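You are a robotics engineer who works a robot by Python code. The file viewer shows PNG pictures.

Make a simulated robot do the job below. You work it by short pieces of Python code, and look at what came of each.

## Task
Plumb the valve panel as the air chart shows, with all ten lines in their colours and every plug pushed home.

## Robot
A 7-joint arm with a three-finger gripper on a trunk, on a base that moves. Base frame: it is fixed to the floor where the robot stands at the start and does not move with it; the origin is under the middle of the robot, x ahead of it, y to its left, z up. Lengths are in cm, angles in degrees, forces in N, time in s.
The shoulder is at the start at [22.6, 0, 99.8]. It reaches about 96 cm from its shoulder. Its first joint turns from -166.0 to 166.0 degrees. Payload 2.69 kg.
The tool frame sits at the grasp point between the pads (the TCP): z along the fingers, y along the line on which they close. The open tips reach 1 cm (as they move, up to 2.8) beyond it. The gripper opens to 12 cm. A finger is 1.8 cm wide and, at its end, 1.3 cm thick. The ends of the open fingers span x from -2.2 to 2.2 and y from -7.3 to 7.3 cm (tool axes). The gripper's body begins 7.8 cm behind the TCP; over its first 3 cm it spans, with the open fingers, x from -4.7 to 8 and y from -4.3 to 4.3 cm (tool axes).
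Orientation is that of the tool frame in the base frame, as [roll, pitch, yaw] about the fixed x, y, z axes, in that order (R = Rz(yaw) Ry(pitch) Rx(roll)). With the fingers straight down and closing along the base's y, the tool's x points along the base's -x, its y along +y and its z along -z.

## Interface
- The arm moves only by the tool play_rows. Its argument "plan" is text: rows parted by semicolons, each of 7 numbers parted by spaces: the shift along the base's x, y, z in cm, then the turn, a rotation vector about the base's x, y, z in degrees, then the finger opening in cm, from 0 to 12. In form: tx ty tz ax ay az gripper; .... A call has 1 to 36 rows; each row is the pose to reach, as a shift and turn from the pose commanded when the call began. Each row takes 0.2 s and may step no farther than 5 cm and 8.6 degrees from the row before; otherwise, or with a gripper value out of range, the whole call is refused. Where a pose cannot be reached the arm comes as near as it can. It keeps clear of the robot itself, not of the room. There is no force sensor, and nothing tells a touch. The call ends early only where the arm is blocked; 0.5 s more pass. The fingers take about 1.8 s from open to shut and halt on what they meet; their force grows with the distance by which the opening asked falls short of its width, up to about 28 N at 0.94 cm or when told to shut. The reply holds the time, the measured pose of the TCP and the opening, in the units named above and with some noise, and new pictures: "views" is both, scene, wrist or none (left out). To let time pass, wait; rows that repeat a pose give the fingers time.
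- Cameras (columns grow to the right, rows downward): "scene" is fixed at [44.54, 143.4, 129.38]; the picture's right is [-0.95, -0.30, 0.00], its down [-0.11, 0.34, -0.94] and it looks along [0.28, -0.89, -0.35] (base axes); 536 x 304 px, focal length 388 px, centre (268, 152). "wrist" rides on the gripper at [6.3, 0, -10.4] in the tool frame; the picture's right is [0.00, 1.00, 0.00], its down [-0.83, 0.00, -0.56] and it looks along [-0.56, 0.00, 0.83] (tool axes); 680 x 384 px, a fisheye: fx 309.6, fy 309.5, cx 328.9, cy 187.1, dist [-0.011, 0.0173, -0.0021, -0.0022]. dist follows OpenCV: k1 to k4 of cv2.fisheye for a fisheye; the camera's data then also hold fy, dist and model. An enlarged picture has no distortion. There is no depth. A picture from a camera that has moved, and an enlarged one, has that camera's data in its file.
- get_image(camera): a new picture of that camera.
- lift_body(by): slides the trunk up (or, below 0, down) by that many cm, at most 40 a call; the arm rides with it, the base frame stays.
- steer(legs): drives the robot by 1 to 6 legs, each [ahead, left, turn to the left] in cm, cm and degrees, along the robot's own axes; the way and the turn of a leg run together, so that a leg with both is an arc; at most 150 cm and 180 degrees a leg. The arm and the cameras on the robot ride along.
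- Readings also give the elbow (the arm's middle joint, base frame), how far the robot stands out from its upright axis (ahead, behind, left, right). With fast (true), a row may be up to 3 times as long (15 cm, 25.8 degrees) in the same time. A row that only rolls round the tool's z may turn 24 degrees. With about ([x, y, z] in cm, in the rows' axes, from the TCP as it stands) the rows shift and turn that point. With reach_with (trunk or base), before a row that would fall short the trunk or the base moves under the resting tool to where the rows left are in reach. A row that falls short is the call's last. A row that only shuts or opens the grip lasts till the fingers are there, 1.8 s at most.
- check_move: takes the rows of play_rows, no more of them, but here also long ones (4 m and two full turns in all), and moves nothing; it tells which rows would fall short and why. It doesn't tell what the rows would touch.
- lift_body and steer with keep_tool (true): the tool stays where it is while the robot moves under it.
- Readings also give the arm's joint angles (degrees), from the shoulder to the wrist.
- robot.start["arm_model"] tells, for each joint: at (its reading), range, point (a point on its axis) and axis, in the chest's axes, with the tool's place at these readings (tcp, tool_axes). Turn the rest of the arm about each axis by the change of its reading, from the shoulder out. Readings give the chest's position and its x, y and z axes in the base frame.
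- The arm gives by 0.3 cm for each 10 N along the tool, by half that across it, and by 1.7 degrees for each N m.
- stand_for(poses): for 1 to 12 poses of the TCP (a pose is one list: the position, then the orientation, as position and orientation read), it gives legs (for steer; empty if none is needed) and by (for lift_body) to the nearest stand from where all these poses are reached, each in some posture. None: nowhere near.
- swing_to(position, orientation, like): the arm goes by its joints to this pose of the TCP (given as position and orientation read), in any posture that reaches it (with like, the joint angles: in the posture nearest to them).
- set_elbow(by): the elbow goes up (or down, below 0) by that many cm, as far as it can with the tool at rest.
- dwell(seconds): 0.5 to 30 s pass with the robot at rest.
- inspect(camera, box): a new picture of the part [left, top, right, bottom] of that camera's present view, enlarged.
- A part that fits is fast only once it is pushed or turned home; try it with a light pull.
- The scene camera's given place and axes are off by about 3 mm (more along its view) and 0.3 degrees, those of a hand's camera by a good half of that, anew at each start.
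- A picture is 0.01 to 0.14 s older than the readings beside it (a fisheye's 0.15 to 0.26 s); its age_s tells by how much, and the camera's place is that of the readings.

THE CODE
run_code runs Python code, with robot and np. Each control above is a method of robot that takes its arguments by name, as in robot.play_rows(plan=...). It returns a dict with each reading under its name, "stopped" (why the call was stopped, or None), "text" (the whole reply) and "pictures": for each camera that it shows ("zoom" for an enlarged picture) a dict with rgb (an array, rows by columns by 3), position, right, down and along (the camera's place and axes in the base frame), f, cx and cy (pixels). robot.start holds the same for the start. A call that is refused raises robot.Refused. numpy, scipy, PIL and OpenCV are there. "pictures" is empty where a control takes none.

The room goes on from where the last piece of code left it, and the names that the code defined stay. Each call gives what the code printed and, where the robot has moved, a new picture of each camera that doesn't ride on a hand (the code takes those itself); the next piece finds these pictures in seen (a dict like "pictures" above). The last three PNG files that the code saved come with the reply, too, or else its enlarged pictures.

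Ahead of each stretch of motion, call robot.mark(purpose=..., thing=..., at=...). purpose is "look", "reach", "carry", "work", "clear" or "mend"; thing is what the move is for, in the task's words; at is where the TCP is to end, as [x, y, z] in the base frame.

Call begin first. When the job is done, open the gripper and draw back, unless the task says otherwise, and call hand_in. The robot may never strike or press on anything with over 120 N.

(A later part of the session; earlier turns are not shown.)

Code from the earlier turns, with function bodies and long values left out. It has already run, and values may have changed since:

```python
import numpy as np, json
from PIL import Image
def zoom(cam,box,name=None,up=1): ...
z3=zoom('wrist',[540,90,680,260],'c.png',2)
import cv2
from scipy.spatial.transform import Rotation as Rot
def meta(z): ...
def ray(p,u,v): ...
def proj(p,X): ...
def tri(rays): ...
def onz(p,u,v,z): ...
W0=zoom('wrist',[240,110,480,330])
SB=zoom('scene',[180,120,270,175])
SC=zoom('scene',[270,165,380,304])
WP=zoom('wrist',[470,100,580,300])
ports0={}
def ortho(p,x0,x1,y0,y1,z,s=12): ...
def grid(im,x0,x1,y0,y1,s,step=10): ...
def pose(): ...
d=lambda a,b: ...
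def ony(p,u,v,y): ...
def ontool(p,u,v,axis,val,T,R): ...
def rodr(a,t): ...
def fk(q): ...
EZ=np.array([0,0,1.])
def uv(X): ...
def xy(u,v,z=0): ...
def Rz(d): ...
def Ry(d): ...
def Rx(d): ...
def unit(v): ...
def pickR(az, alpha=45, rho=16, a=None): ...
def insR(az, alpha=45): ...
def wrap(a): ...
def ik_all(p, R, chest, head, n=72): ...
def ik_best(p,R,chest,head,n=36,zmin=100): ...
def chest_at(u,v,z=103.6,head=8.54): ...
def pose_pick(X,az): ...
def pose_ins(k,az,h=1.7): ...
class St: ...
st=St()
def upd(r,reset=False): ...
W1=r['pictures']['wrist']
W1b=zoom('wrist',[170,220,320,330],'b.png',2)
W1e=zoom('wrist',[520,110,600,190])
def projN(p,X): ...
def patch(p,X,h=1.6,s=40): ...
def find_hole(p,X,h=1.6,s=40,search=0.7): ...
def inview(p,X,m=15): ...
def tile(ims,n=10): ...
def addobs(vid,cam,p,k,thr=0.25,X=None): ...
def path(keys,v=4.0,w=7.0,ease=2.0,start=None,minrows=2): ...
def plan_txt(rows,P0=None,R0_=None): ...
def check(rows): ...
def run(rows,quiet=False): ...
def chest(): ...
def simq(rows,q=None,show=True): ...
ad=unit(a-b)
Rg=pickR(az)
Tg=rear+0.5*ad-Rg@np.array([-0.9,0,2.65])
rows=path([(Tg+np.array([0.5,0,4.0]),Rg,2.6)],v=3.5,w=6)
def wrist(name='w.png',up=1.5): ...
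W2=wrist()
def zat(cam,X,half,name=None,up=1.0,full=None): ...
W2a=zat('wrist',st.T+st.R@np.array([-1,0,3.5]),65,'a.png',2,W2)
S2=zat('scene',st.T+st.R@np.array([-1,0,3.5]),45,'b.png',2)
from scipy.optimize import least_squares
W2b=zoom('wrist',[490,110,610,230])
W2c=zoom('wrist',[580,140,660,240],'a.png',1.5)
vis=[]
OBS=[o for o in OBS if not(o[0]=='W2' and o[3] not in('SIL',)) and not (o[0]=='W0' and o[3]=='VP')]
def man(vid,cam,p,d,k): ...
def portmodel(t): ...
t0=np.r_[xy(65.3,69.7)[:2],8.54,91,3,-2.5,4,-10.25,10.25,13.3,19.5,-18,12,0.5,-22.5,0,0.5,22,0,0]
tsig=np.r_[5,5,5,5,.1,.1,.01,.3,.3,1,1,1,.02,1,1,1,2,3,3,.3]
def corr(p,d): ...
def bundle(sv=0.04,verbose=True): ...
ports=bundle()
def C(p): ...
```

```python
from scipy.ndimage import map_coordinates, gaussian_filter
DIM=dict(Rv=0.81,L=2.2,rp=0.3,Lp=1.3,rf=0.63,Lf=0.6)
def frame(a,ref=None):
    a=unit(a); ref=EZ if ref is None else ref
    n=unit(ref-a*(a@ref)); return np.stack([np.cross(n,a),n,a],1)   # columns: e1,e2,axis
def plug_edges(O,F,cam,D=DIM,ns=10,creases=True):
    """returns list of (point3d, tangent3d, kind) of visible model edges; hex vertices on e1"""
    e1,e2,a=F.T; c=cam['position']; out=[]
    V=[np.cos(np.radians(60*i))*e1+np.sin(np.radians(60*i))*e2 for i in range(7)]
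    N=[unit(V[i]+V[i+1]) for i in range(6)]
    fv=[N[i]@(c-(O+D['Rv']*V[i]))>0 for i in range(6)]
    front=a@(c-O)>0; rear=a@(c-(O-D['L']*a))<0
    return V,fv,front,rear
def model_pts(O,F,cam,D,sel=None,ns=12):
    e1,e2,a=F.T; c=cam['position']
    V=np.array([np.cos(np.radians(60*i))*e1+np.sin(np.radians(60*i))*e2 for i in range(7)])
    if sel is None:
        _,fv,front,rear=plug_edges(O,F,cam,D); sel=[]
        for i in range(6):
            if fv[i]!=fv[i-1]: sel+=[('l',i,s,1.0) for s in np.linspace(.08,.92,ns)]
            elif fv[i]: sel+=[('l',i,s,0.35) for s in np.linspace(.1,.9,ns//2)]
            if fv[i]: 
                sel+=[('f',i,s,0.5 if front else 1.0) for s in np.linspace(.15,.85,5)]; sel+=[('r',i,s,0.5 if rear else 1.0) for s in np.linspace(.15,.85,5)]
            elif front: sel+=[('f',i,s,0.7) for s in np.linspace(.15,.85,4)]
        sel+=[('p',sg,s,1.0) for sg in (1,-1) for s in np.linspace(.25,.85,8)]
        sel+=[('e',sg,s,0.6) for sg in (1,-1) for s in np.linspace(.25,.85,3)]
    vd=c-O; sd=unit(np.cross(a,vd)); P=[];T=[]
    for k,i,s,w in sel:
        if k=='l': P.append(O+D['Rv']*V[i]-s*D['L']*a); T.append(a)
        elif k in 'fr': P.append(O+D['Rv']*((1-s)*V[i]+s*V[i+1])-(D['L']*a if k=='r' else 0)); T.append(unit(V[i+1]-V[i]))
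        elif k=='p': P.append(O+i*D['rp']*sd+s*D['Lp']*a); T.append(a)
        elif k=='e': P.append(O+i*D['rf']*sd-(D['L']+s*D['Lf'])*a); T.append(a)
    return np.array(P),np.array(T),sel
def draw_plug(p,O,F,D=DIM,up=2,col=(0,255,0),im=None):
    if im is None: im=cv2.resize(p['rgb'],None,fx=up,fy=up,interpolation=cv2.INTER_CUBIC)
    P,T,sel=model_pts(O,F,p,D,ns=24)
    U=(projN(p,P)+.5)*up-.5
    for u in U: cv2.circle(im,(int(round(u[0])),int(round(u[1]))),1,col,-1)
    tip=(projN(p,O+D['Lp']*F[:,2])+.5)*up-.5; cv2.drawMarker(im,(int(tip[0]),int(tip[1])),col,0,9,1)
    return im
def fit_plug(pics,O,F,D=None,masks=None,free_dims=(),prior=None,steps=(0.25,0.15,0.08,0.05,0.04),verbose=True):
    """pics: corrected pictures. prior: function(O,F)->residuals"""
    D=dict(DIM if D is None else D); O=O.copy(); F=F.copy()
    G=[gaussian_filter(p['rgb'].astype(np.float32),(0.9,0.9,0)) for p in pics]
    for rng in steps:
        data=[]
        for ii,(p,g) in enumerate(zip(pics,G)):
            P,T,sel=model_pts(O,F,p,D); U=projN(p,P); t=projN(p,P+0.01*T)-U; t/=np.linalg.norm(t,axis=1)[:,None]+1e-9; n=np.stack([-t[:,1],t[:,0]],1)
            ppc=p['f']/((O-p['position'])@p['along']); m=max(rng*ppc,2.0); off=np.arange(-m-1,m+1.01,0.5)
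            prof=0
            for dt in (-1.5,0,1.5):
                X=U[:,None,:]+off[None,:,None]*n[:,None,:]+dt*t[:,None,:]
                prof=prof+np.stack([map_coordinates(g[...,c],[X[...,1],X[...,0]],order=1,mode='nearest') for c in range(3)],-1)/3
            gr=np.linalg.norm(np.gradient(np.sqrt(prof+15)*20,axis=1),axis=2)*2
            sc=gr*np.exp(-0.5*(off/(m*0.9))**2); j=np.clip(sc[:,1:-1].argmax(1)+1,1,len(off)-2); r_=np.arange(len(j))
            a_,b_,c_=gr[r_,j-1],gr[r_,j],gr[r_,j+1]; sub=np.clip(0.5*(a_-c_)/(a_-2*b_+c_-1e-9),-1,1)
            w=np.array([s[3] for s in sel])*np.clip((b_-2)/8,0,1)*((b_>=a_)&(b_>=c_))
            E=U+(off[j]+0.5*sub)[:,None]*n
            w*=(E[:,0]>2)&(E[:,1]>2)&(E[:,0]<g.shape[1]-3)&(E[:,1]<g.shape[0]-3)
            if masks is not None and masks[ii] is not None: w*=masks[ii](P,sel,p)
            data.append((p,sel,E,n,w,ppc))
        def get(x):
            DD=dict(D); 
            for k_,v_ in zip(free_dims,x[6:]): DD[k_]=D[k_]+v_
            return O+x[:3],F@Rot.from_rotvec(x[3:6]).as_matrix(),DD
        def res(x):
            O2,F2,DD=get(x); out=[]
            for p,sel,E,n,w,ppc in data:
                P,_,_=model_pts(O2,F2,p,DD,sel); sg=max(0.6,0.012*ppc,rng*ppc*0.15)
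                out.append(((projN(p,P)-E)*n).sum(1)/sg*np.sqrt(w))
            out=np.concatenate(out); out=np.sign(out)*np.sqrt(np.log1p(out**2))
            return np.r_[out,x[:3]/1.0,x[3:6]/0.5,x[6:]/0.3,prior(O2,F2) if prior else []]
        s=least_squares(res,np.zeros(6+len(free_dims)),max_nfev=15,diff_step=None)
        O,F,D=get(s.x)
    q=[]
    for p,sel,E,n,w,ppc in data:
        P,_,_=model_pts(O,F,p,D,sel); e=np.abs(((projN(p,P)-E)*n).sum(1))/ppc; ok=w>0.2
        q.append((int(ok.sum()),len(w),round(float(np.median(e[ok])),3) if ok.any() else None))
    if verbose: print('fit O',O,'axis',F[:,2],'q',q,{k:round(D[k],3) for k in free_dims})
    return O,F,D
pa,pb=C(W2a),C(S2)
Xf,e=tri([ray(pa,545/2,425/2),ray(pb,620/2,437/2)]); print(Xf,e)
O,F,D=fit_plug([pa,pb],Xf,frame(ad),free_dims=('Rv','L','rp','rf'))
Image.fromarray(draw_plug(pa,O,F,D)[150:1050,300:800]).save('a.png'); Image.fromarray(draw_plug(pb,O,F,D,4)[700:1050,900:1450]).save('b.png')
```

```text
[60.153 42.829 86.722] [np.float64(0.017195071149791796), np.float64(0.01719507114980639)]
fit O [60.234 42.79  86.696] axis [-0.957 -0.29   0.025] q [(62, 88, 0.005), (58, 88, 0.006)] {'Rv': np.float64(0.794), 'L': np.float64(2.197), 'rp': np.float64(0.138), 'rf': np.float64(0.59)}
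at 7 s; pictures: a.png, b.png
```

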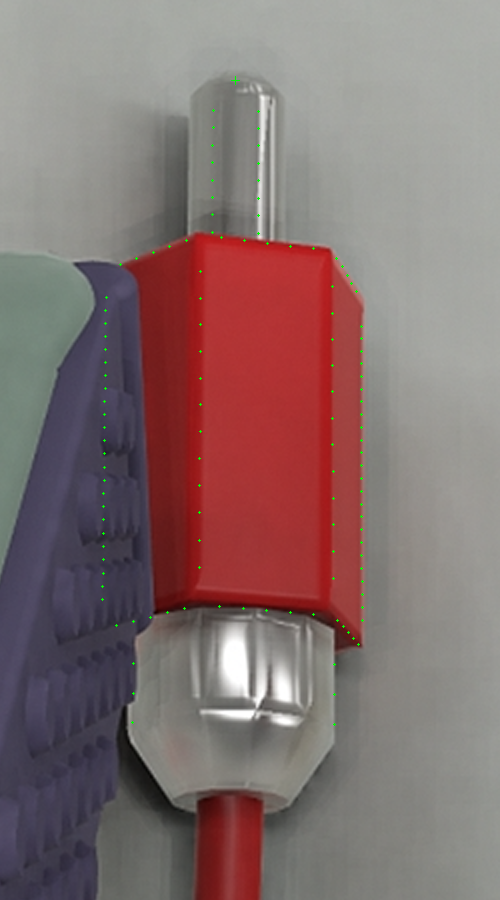

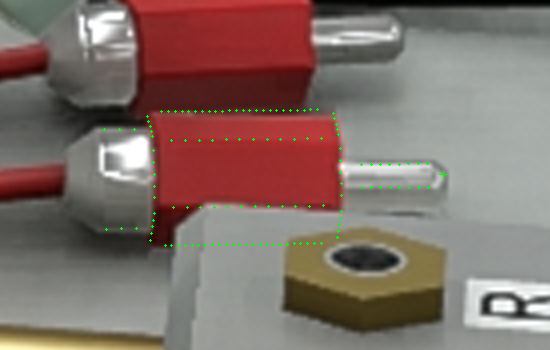

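```python
DIM.update(Rv=0.80,L=2.2,rp=0.29,rf=0.6)
T2,R2=st.CP.copy(),st.CR.copy()
print('cam corrected in tool',st.R.T@(pa['position']-st.T), (st.R.T@np.stack([pa['right'],pa['down'],pa['along']],1)).T)
pts={'s+':(433,420,0.9,-1),'s-':(451,778,-0.9,-1),'u+':(1040,136,2.2,1),'u-':(1015,525,0.4,1),'l+':(1004,677,-0.4,1),'l-':(986,1002,-2.2,1)}
for zt in (2.0,2.3,2.6,2.9):
    print(zt,{n:np.round(ontool(pa,u/2,v/2,2,zt,st.T,st.R)[:2],2).tolist() for n,(u,v,_,_) in pts.items()})
# scene view of the outer faces
for n,(u,v) in {'a':(458,367),'b':(522,312),'c':(546,290),'d':(605,234)}.items(): print(n,[ontool(pb,u/2,v/2,1,y,st.T,st.R) for y in (1.6,2.3)])
S2b=zat('scene',st.T+st.R@np.array([0,0,1]),22,'b.png',2)
W2d=zat('wrist',st.T+st.R@np.array([-1,0,2.6]),50,'a.png',2,W2)
```

```text
cam corrected in tool [  6.302  -0.121 -10.625] [[ 0.004  1.    -0.   ]
 [-0.831  0.003 -0.557]
 [-0.557  0.003  0.831]]
2.0 {'s+': [1.1, -1.26], 's-': [-0.68, -1.25], 'u+': [2.35, 1.3], 'u-': [0.61, 1.31], 'l+': [-0.14, 1.3], 'l-': [-1.91, 1.32]}
2.3 {'s+': [0.97, -1.28], 's-': [-0.84, -1.28], 'u+': [2.26, 1.34], 'u-': [0.48, 1.34], 'l+': [-0.29, 1.34], 'l-': [-2.11, 1.35]}
2.6 {'s+': [0.85, -1.31], 's-': [-1.01, -1.3], 'u+': [2.16, 1.37], 'u-': [0.34, 1.37], 'l+': [-0.44, 1.37], 'l-': [-2.3, 1.39]}
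2.9 {'s+': [0.73, -1.34], 's-': [-1.17, -1.33], 'u+': [2.07, 1.4], 'u-': [0.21, 1.41], 'l+': [-0.6, 1.4], 'l-': [-2.5, 1.42]}
a [array([-2.418,  1.6  ,  2.622]), array([-2.402,  2.3  ,  2.53 ])]
b [array([-0.477,  1.6  ,  2.727]), array([-0.473,  2.3  ,  2.634])]
c [array([0.272, 1.6  , 2.743]), array([0.27, 2.3 , 2.65])]
d [array([2.14, 1.6 , 2.75]), array([2.126, 2.3  , 2.657])]
at 7 s; pictures: b.png, a.png
```

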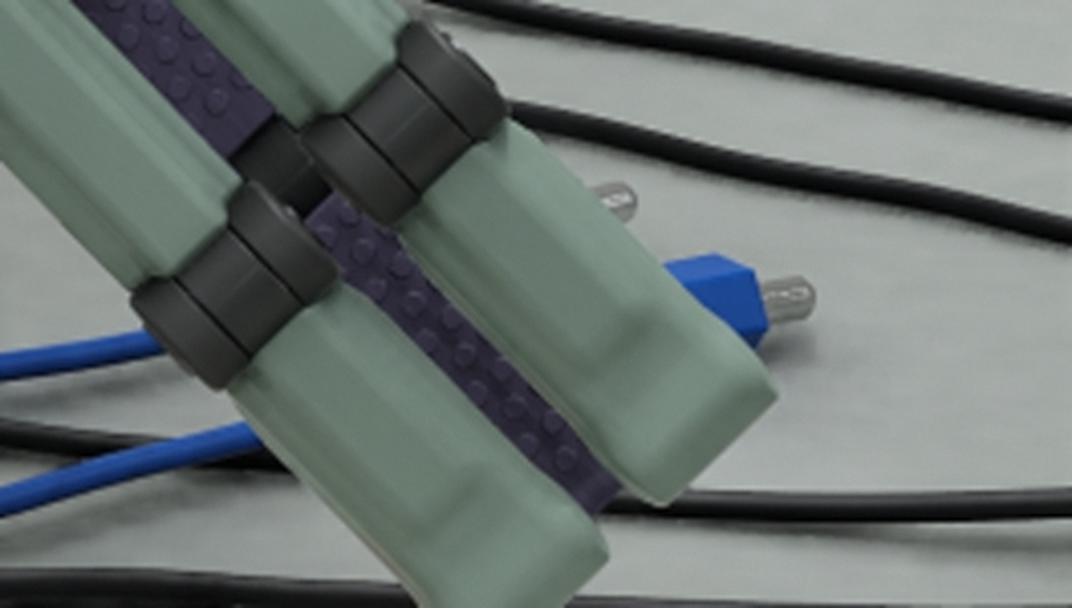

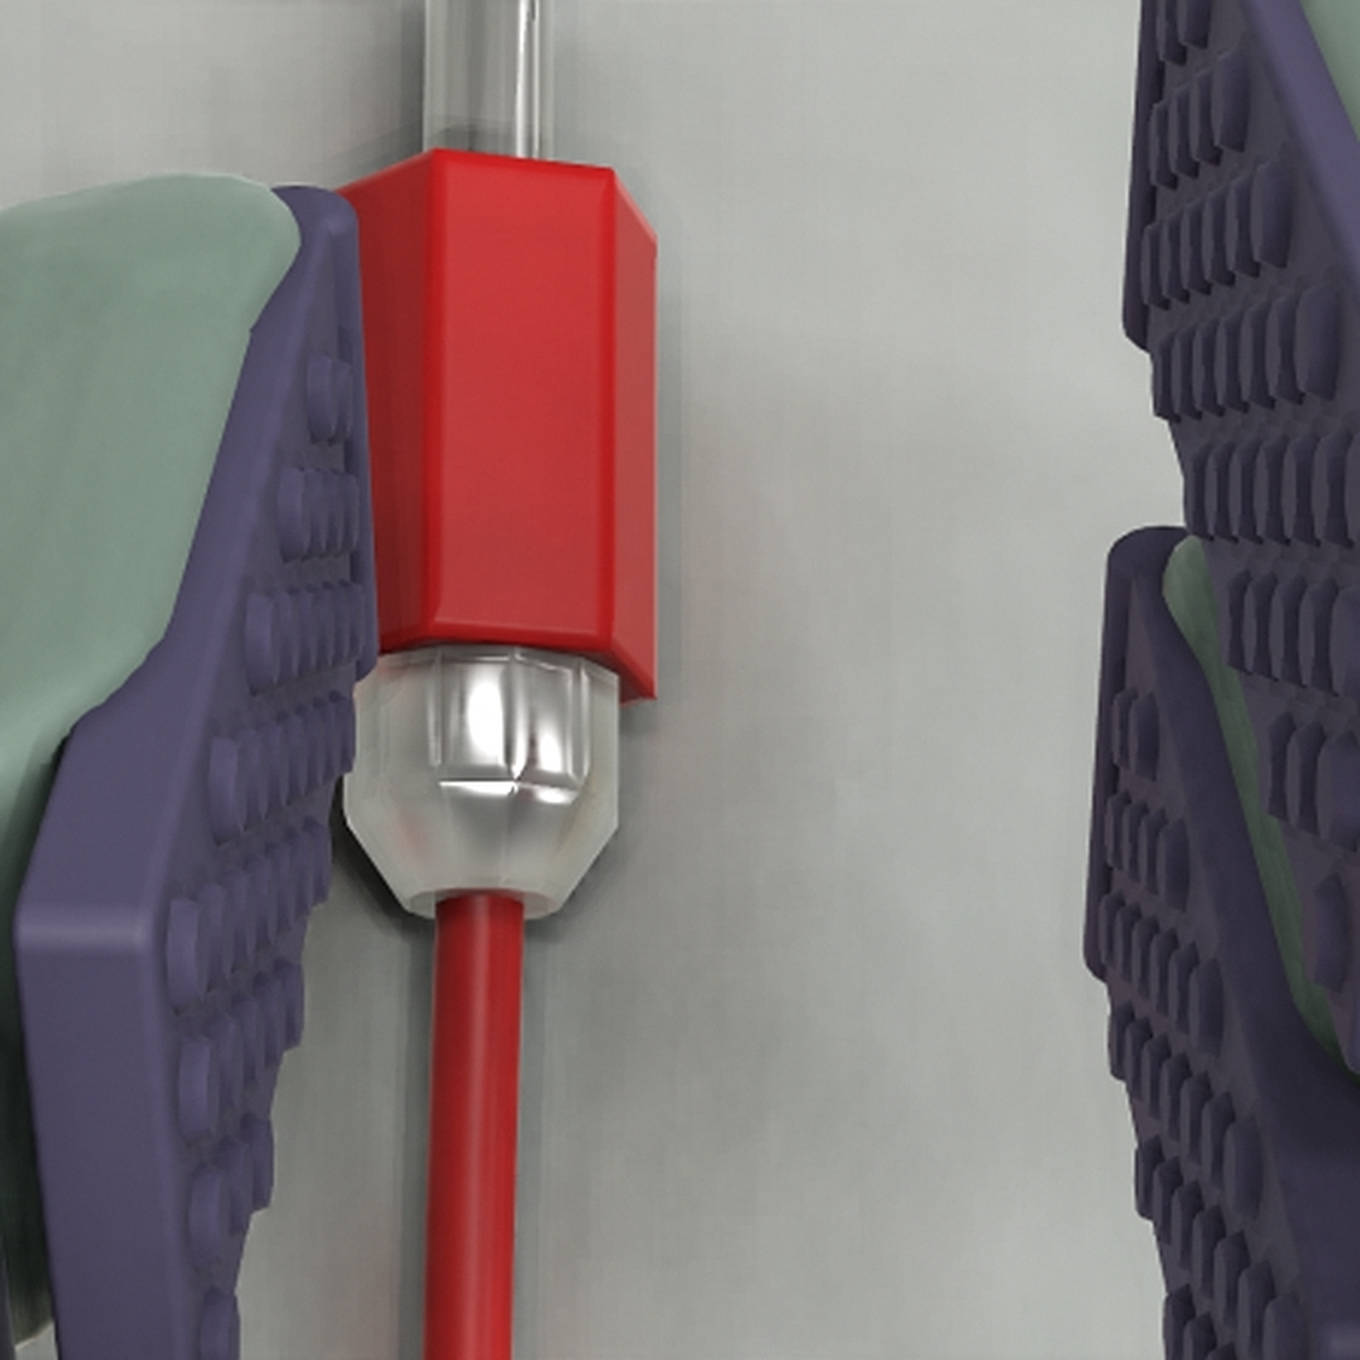

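```python
def grasp_pose(O,a,alpha=45,rho=16,back=0.45,depth=0.0,zt=2.62):
    R=pickR(0,alpha,rho,a=a); al=np.radians(alpha)
    at=np.array([np.sin(al),0,np.cos(al)]); nt=np.array([-np.cos(al),0,np.sin(al)])  # nt: away from the palm, across the plug
    A=np.array([-0.9,0,zt])-depth*nt
    return O-(2.2-back)*a-R@A,R
a_=unit([F[0,2],F[1,2],0]); O_=O.copy(); O_[2]=86.68
Tg,Rg=grasp_pose(O_,a_); print(Tg,Tg-st.CP)
run(path([(Tg+0.5*EZ,Rg,2.3,1.5),(Tg,Rg,2.15,0.4)],ease=1.5))
W3=wrist(None)
W3a=zat('wrist',st.T+st.R@np.array([-0.5,0,3]),55,'a.png',1.5,W3)
S3=zat('scene',st.T+st.R@np.array([-1,0,2.5]),22,'b.png',2)
O3,F3,_=fit_plug([C(W3a),C(S3)],O,F)
```

```text
[63.272 42.994 89.073] [-1.058 -0.494 -3.19 ]
t 8.8 pos [63.23 43.05 89.17] err [-0.042  0.056  0.097] rot err [-0.087  0.038 -0.417] gap 2.18 
  q [  39.6  100.1  -98.    87.3  -40.3  109.9 -143.5] elbow [57.2, 15.94, 109.2] stopped None
fit O [60.228 42.721 86.559] axis [-0.962 -0.266 -0.056] q [(54, 88, 0.007), (22, 88, 0.008)] {}
at 9 s; pictures: scene, a.png, b.png
```

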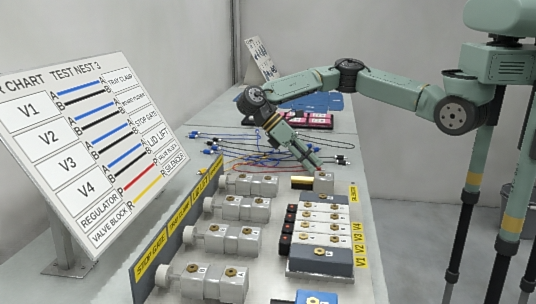

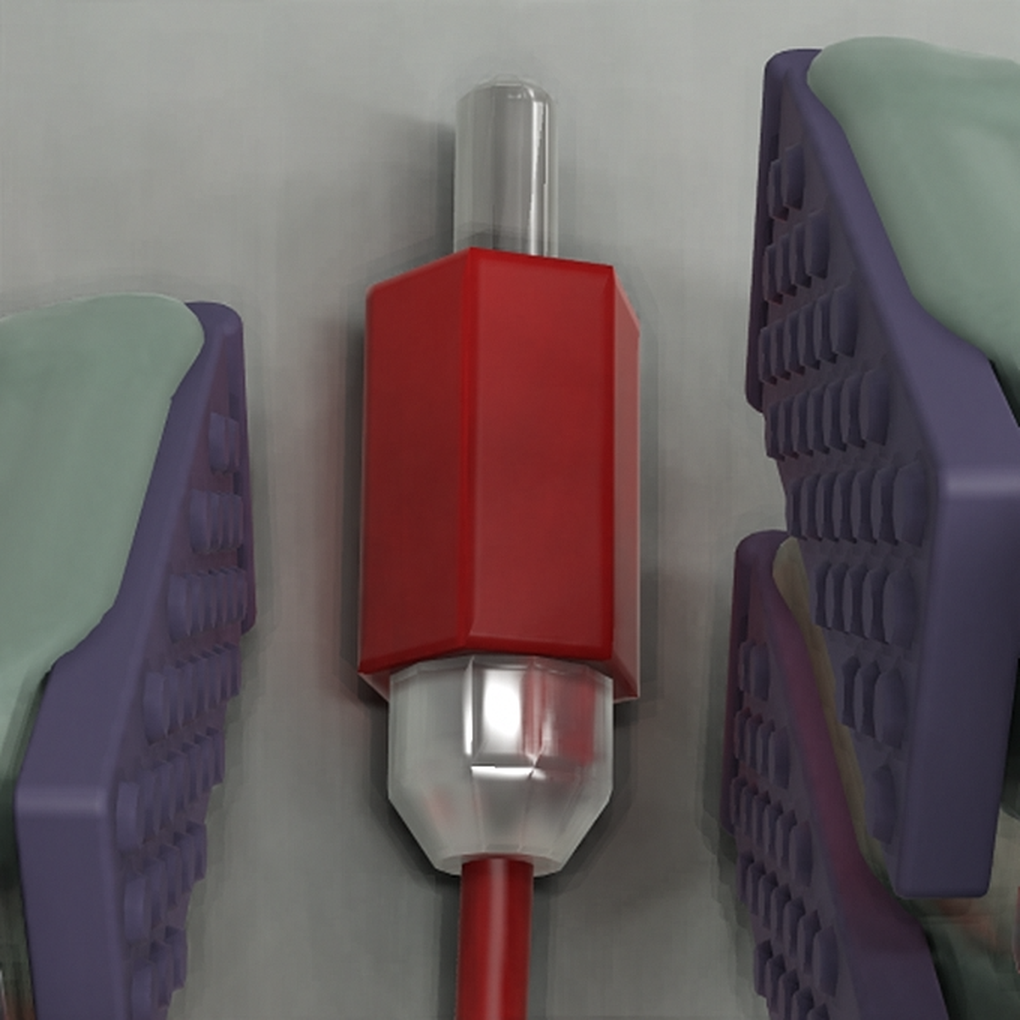

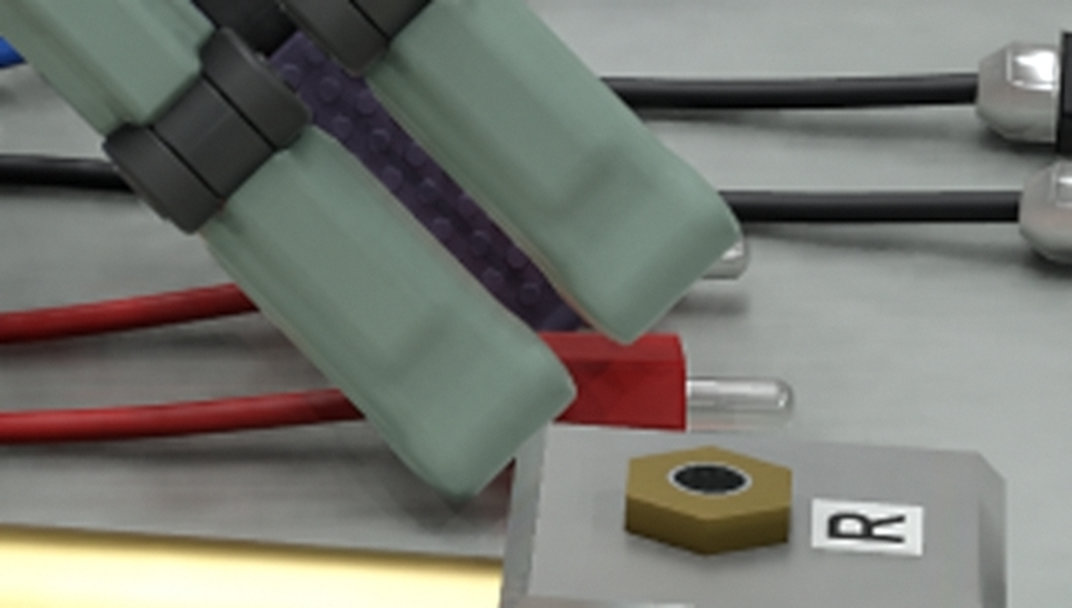

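```python
import time
time.sleep(0.5)
W3=wrist(None); print(meta(W3))
W3a=zat('wrist',st.T+st.R@np.array([-0.5,0,3]),55,'a.png',1.5,W3); print(meta(W3a))
O3,F3,_=fit_plug([C(W3a)],O,F)
print('cam in tool',st.R.T@(W3['position']-st.T), 'cmd',st.CR.T@(W3['position']-st.CP))
```

```text
{'position': array([ 67.01,  40.56, 100.46]), 'right': array([-0.277,  0.92 ,  0.277]), 'down': array([ 0.924,  0.335, -0.187]), 'along': array([-0.265,  0.204, -0.943]), 'f': 309.6, 'cx': 328.9, 'cy': 187.1, 'fy': 309.5, 'dist': array([-0.011,  0.017, -0.002, -0.002]), 'model': 'fisheye', 'age_s': 0.246}
{'position': array([ 67.01,  40.56, 100.46]), 'right': array([-0.277,  0.92 ,  0.277]), 'down': array([ 0.924,  0.335, -0.187]), 'along': array([-0.265,  0.204, -0.943]), 'f': 1831.5, 'cx': 314.1, 'cy': 577.1, 'age_s': 0.246}
fit O [59.965 42.603 86.419] axis [-0.933 -0.33   0.147] q [(58, 88, 0.006)] {}
cam in tool [  6.293  -0.226 -10.407] cmd [  6.375  -0.142 -10.436]
at 9 s; pictures: a.png
```

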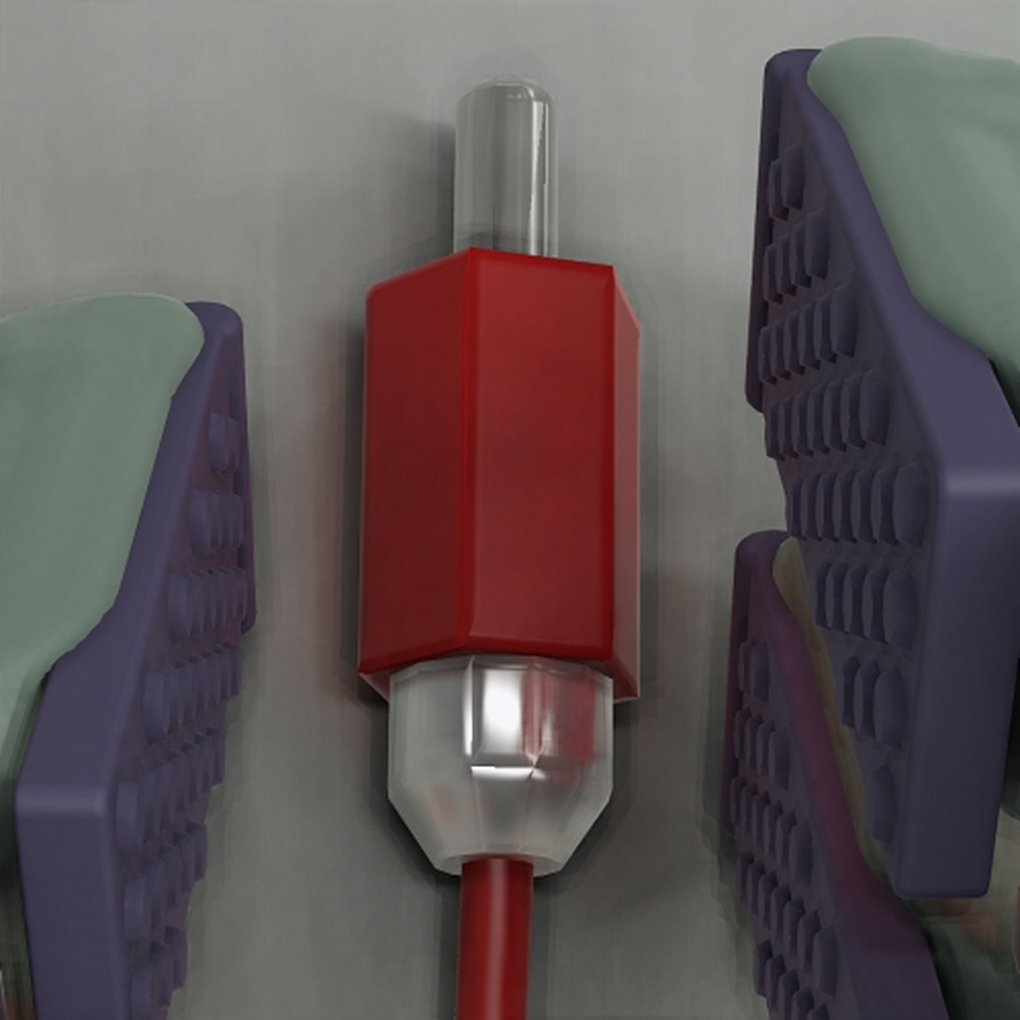

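```python
P=st.CP-0.12*EZ
run([(P,st.CR,st.g),(P,st.CR,0.0)])
W4=wrist(None)
W4a=zat('wrist',st.T+st.R@np.array([-0.5,0,3]),55,'a.png',1.5,W4); print(meta(W4a))
S4=zat('scene',st.T+st.R@np.array([-1,0,2.5]),22,'b.png',2)
O4,F4,_=fit_plug([C(W4a),C(S4)],O,F)
print(W4['position']-W3['position'])
```

```text
t 9.7 pos [63.21 43.1  89.15] err [-0.062  0.106  0.197] rot err [-0.017  0.201 -0.253] gap 1.45 
  q [  39.6  100.   -98.    87.3  -40.3  109.8 -143.5] elbow [57.21, 15.93, 109.23] stopped None
{'position': array([ 66.95,  40.67, 100.57]), 'right': array([-0.275,  0.92 ,  0.281]), 'down': array([ 0.924,  0.333, -0.187]), 'along': array([-0.265,  0.208, -0.942]), 'f': 1833.8, 'cx': 339.0, 'cy': 570.9, 'age_s': 0.249}
fit O [60.223 42.896 86.682] axis [-0.965 -0.257 -0.044] q [(52, 88, 0.009), (22, 88, 0.005)] {}
[-0.06  0.11  0.11]
at 10 s; pictures: scene, a.png, b.png
```

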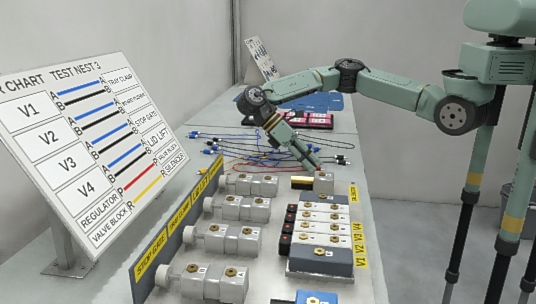

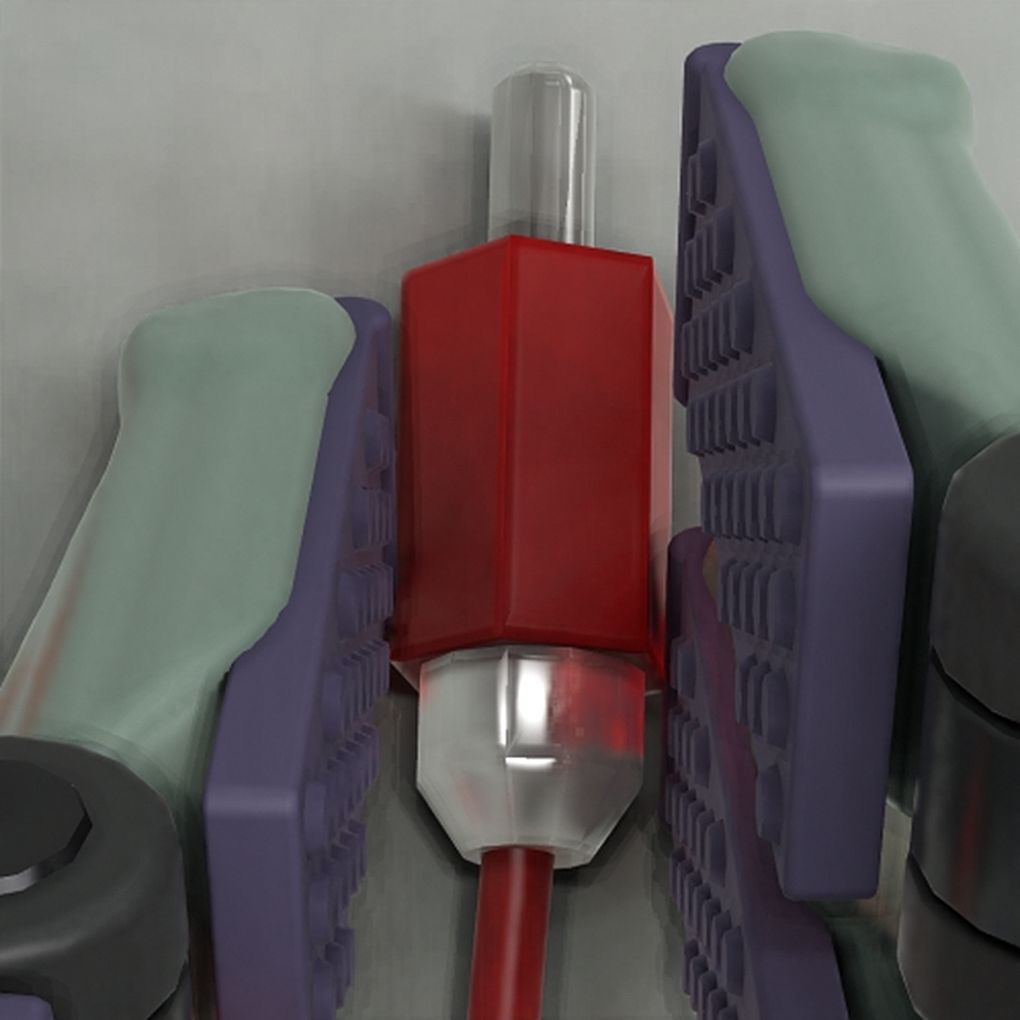

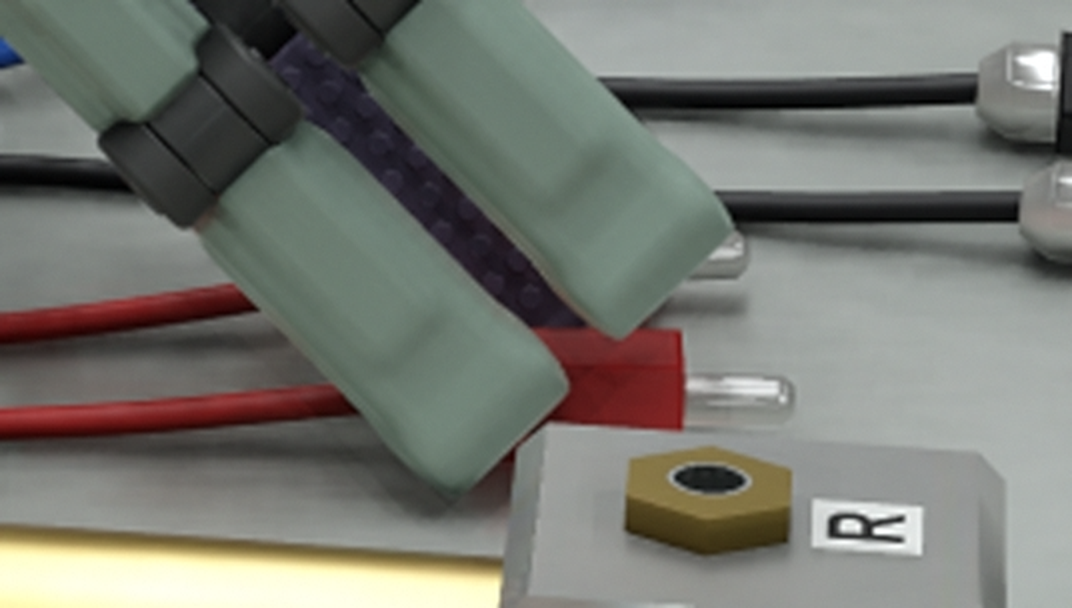

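```python
robot.mark(purpose='carry',thing='red line plug to valve block port P',at=[51,88,96])
run(path([(st.CP+np.array([0,0.5,6.0]),st.CR,0)],v=2.0))
W5=wrist()
W5a=zat('wrist',st.T+st.R@np.array([-0.5,0,3]),55,'a.png',1.5,W5)
S5=zat('scene',st.T+st.R@np.array([-1,0,2.5]),22,'b.png',2)
dP=st.T-st.log[-2][1]
O5,F5,_=fit_plug([C(W5a),C(S5)],O4+dP,F4)
def intool(O,F):
    o=st.R.T@(O-st.T); f=st.R.T@F; a=f[:,2]
    print('in tool: front',o,'alpha',round(np.degrees(np.arctan2(a[0],a[2])),1),'skew',round(np.degrees(np.arcsin(a[1])),1),'roll',round((np.degrees(np.arctan2(f[1,1],f[1,0])))%60,1)); return o,f
intool(O5,F5);
```

```text
t 11.3 pos [63.27 43.52 95.07] err [-0.002  0.026  0.117] rot err [-0.087  0.038 -0.217] gap 1.45 
  q [  39.   104.7  -94.2   85.5  -35.   113.8 -141. ] elbow [57.1, 16.86, 111.85] stopped None
fit O [60.257 43.422 92.646] axis [-0.974 -0.226  0.012] q [(50, 88, 0.005), (37, 88, 0.004)] {}
in tool: front [0.26  0.073 3.859] alpha 44.6 skew 3.6 roll 32.7
at 12 s; pictures: scene, w.png, a.png, b.png
```

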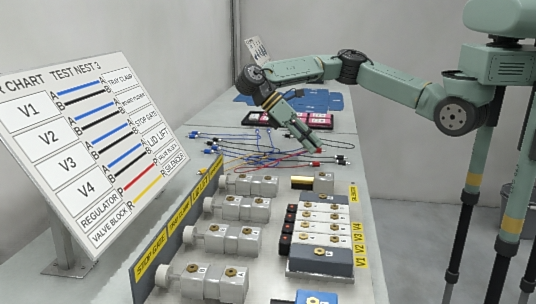

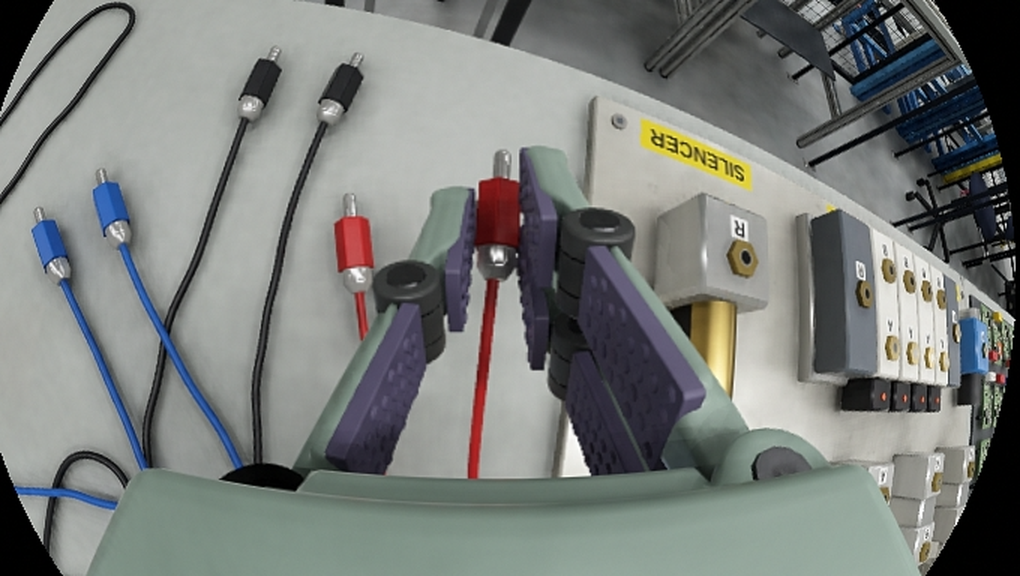

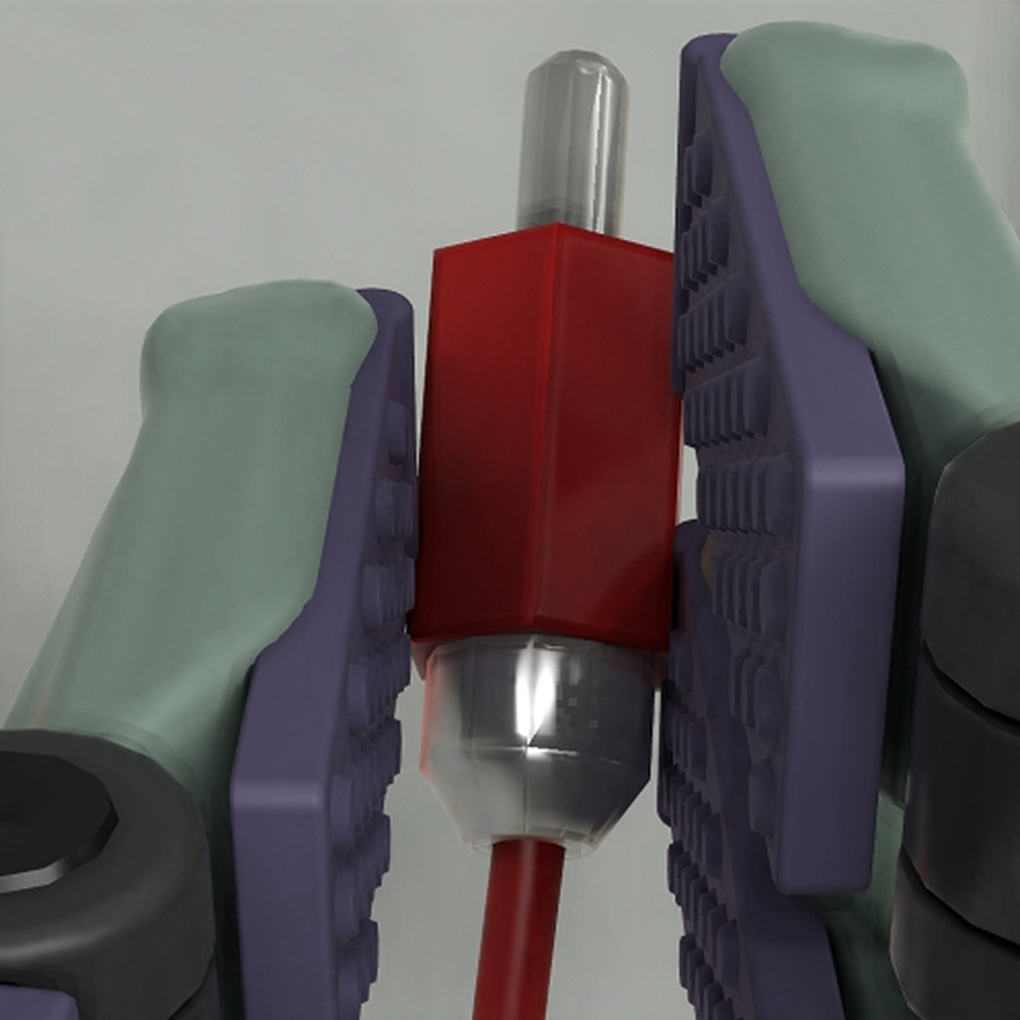

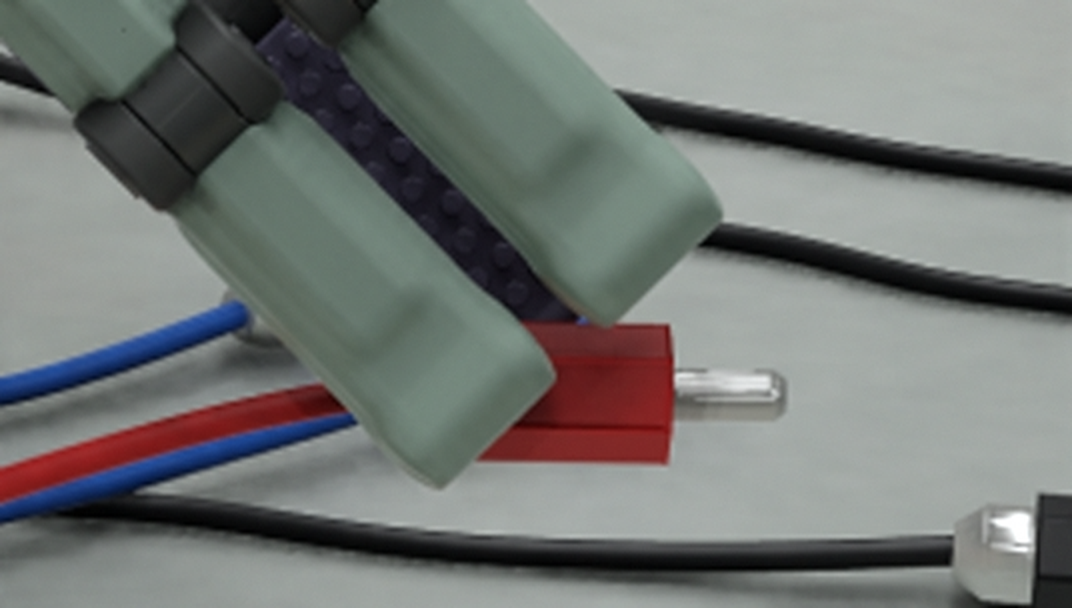

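```python
st.o,st.f=intool(O5,F5)
def align(a,b):
    v=np.cross(a,b); s=np.linalg.norm(v)
    return np.eye(3) if s<1e-9 else rodr(v/s,np.arctan2(s,a@b))
def ins_pose(k,az,h):
    """h: height of the hex's front face above the port"""
    R=insR(az+8.55); R=align(R@st.f[:,2],-EZ)@R
    return ports[k]+h*EZ-R@st.o,R
def slerp(Ra,Rb,t): return Rot.from_rotvec(t*Rot.from_matrix(Rb@Ra.T).as_rotvec()).as_matrix()@Ra
Th,Rh=ins_pose('VP',0,2.3); print(Th,ports['VP'])
rows=path([(np.array([62,52,107.]),slerp(st.CR,Rh,0.35),0),(Th+np.array([2,-8,5.]),slerp(st.CR,Rh,0.9),0),(Th,Rh,0,2.0)],v=3.5,w=6,ease=2.5)
check(rows); simq(rows);
```

```text
in tool: front [0.26  0.073 3.859] alpha 44.6 skew 3.6 roll 32.7
[49.884 87.915 96.62 ] [52.4   88.182 91.392]
23 rows: every row is in reach
0 [  39.  105.  -93.   86.  -35.  114. -140.] 0.01 [ 57.  16. 112.]
4 [  39.  113.  -77.   90.  -41.  109. -128.] 0.0 [ 55.  17. 118.]
8 [  33.  118.  -71.  100.  -55.   98. -113.] 0.0 [ 55.  21. 121.]
12 [ 15. 123. -76. 106. -74.  93. -90.] 0.0 [ 55.  32. 123.]
16 [-12. 123. -92.  98. -91.  96. -74.] 0.0 [ 52.  45. 123.]
20 [ -28.  123. -107.   89.  -96.   94.  -69.] 0.0 [ 47.  52. 122.]
22 [ -31.  122. -111.   87.  -96.   93.  -69.] 0.0 [ 47.  54. 121.]
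at 12 s; pictures: scene
```

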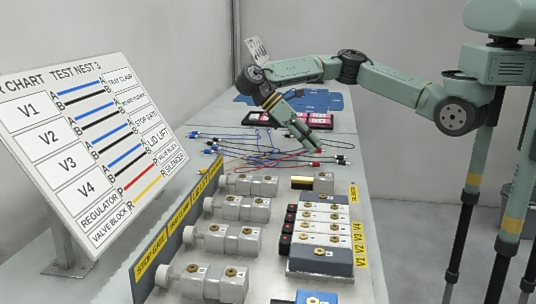

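```python
run(rows)
W6=wrist()
Oe=st.T+st.R@st.o
W6a=zat('wrist',Oe-0.7*EZ,60,'a.png',1.5,W6)
S6=zat('scene',Oe-0.7*EZ,32,'b.png',2)
O6,F6,_=fit_plug([C(W6a),C(S6)],Oe,st.R@st.f); intool(O6,F6)
print(O6+1.3*F6[:,2]-ports['VP'])
```

```text
t 16.8 pos [49.89 87.95 96.74] err [0.006 0.035 0.12 ] rot err [ 0.171  0.071 -0.032] gap 1.45 
  q [ -28.7  112.7  -99.1   87.2 -106.9  102.8  -70.6] elbow [49.33, 54.14, 116.66] stopped None
fit O [52.265 88.169 93.692] axis [-0.064 -0.023 -0.998] q [(59, 88, 0.006), (17, 88, 0.006)] {}
in tool: front [0.447 0.046 3.844] alpha 48.5 skew 2.6 roll 34.0
[-0.219 -0.043  1.002]
at 17 s; pictures: scene, w.png, a.png, b.png
```

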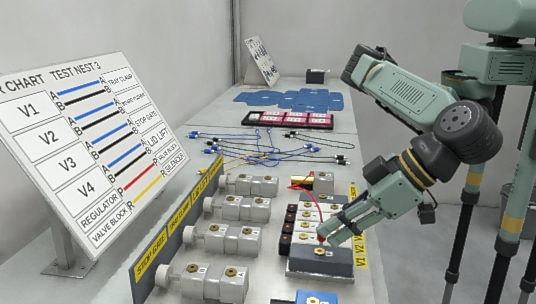

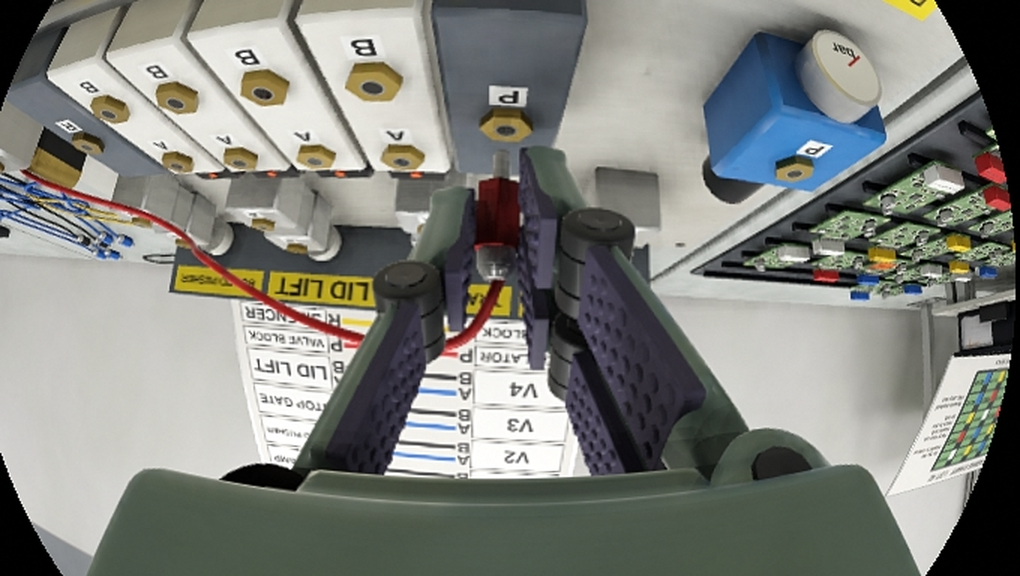

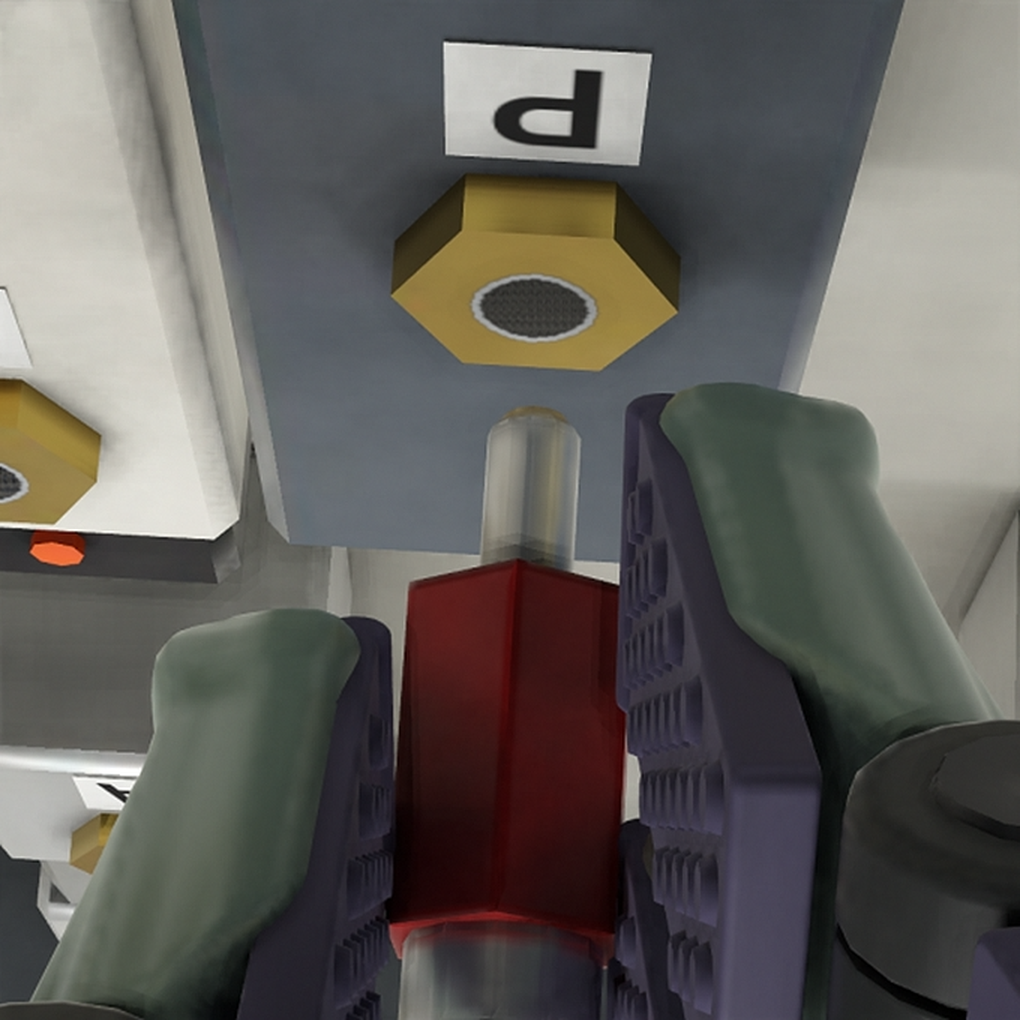

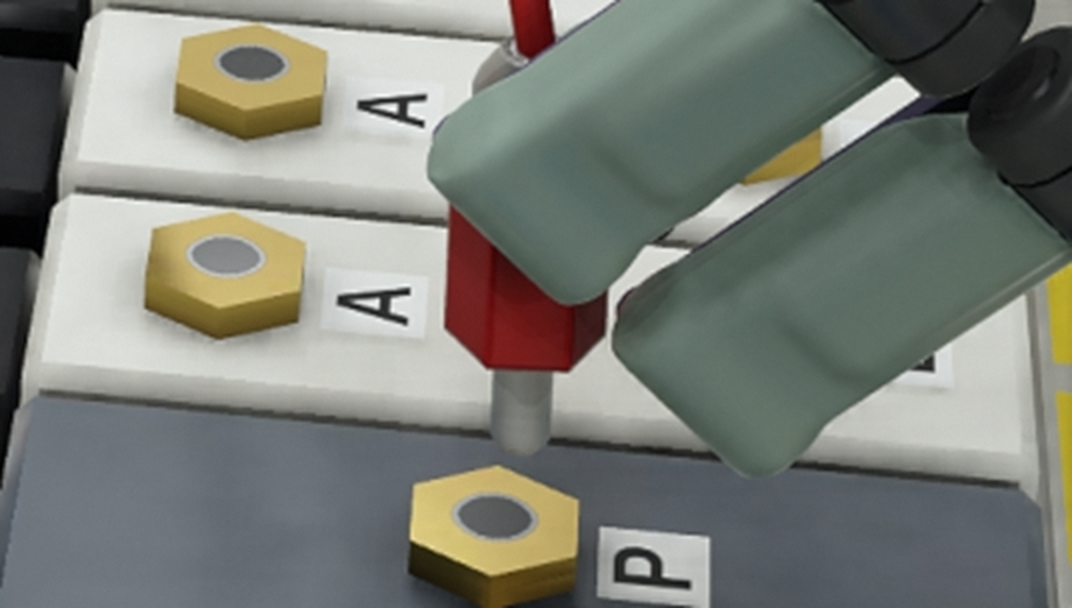

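```python
def finger_boxes(g):
    h=g/2; B=[]
    for x0,x1,s in ((-0.95,0.95,-1),(0.35,2.25,1),(-2.25,-0.35,1)):
        y0,y1=sorted((s*(h-0.02),s*(h+1.35))); B.append((np.array([x0,y0,-3.5]),np.array([x1,y1,2.72])))
        y0,y1=sorted((s*(h+0.3),s*(h+3.2))); B.append((np.array([x0-.15,y0,-8]),np.array([x1+.15,y1,-2.0])))
    B.append((np.array([-4.9,-4.3,-14]),np.array([2.6,4.3,-7.7])))
    return B
def fmask(P,sel,p):
    o=st.R.T@(p['position']-st.T); Q=(P-st.T)@st.R; d=Q-o; ok=np.ones(len(P))
    for lo,hi in finger_boxes(st.gap):
        with np.errstate(divide='ignore',invalid='ignore'):
            t1=(lo-o)/d; t2=(hi-o)/d
        tn=np.minimum(t1,t2).max(1); tf=np.maximum(t1,t2).min(1)
        ok[(tn<tf)&(tn<0.998)&(tf>0)]=0
    return ok
def hole_tri(pics,k,X=None):
    X=ports[k] if X is None else X; rs=[];vis=[];sc=[]
    for p in pics:
        u,Y,s,v=find_hole(p,X,search=0.45); rs.append(ray(p,*u)); vis.append(v); sc.append(round(s,2)); print('   hole on plane',uv(Y-X),round(s,2))
    Y,e=tri(rs) if len(rs)>1 else (Y,0)
    return Y,e,vis
pa,pb=C(W6a),C(S6)
O6,F6,_=fit_plug([pa,pb],O6,F6,masks=[fmask,fmask],steps=(0.12,0.08,0.05,0.04)); intool(O6,F6)
H,e,vis=hole_tri([pa,pb],'VP'); print('hole',H,H-ports['VP'],e)
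print('tip-hole',uv(O6+1.3*F6[:,2]-H),'front-hole',uv(O6-H))
Image.fromarray(draw_plug(pa,O6,F6,up=1.5)).save('a.png'); Image.fromarray(draw_plug(pb,O6,F6,up=3)[200:912,500:1100]).save('b.png')
W6b=zoom('wrist',[450,10,600,160]); W6c=zoom('wrist',[100,20,300,140]); 
S6b=zoom('scene',[270,140,370,240],'c.png',2)
```

```text
fit O [52.265 88.168 93.692] axis [-0.065 -0.021 -0.998] q [(61, 88, 0.007), (15, 88, 0.005)] {}
in tool: front [0.447 0.045 3.845] alpha 48.4 skew 2.8 roll 33.8
   hole on plane [ 0.281 -0.063  0.   ] 0.52
   hole on plane [-0.003 -0.003  0.   ] 0.43
hole [52.432 88.165 91.463] [ 0.032 -0.017  0.071] [np.float64(0.07583393881621942), np.float64(0.07583393881621227)]
tip-hole [-0.252  0.013  0.932] front-hole [-0.165  0.028  2.229]
at 17 s; pictures: a.png, b.png, c.png
```

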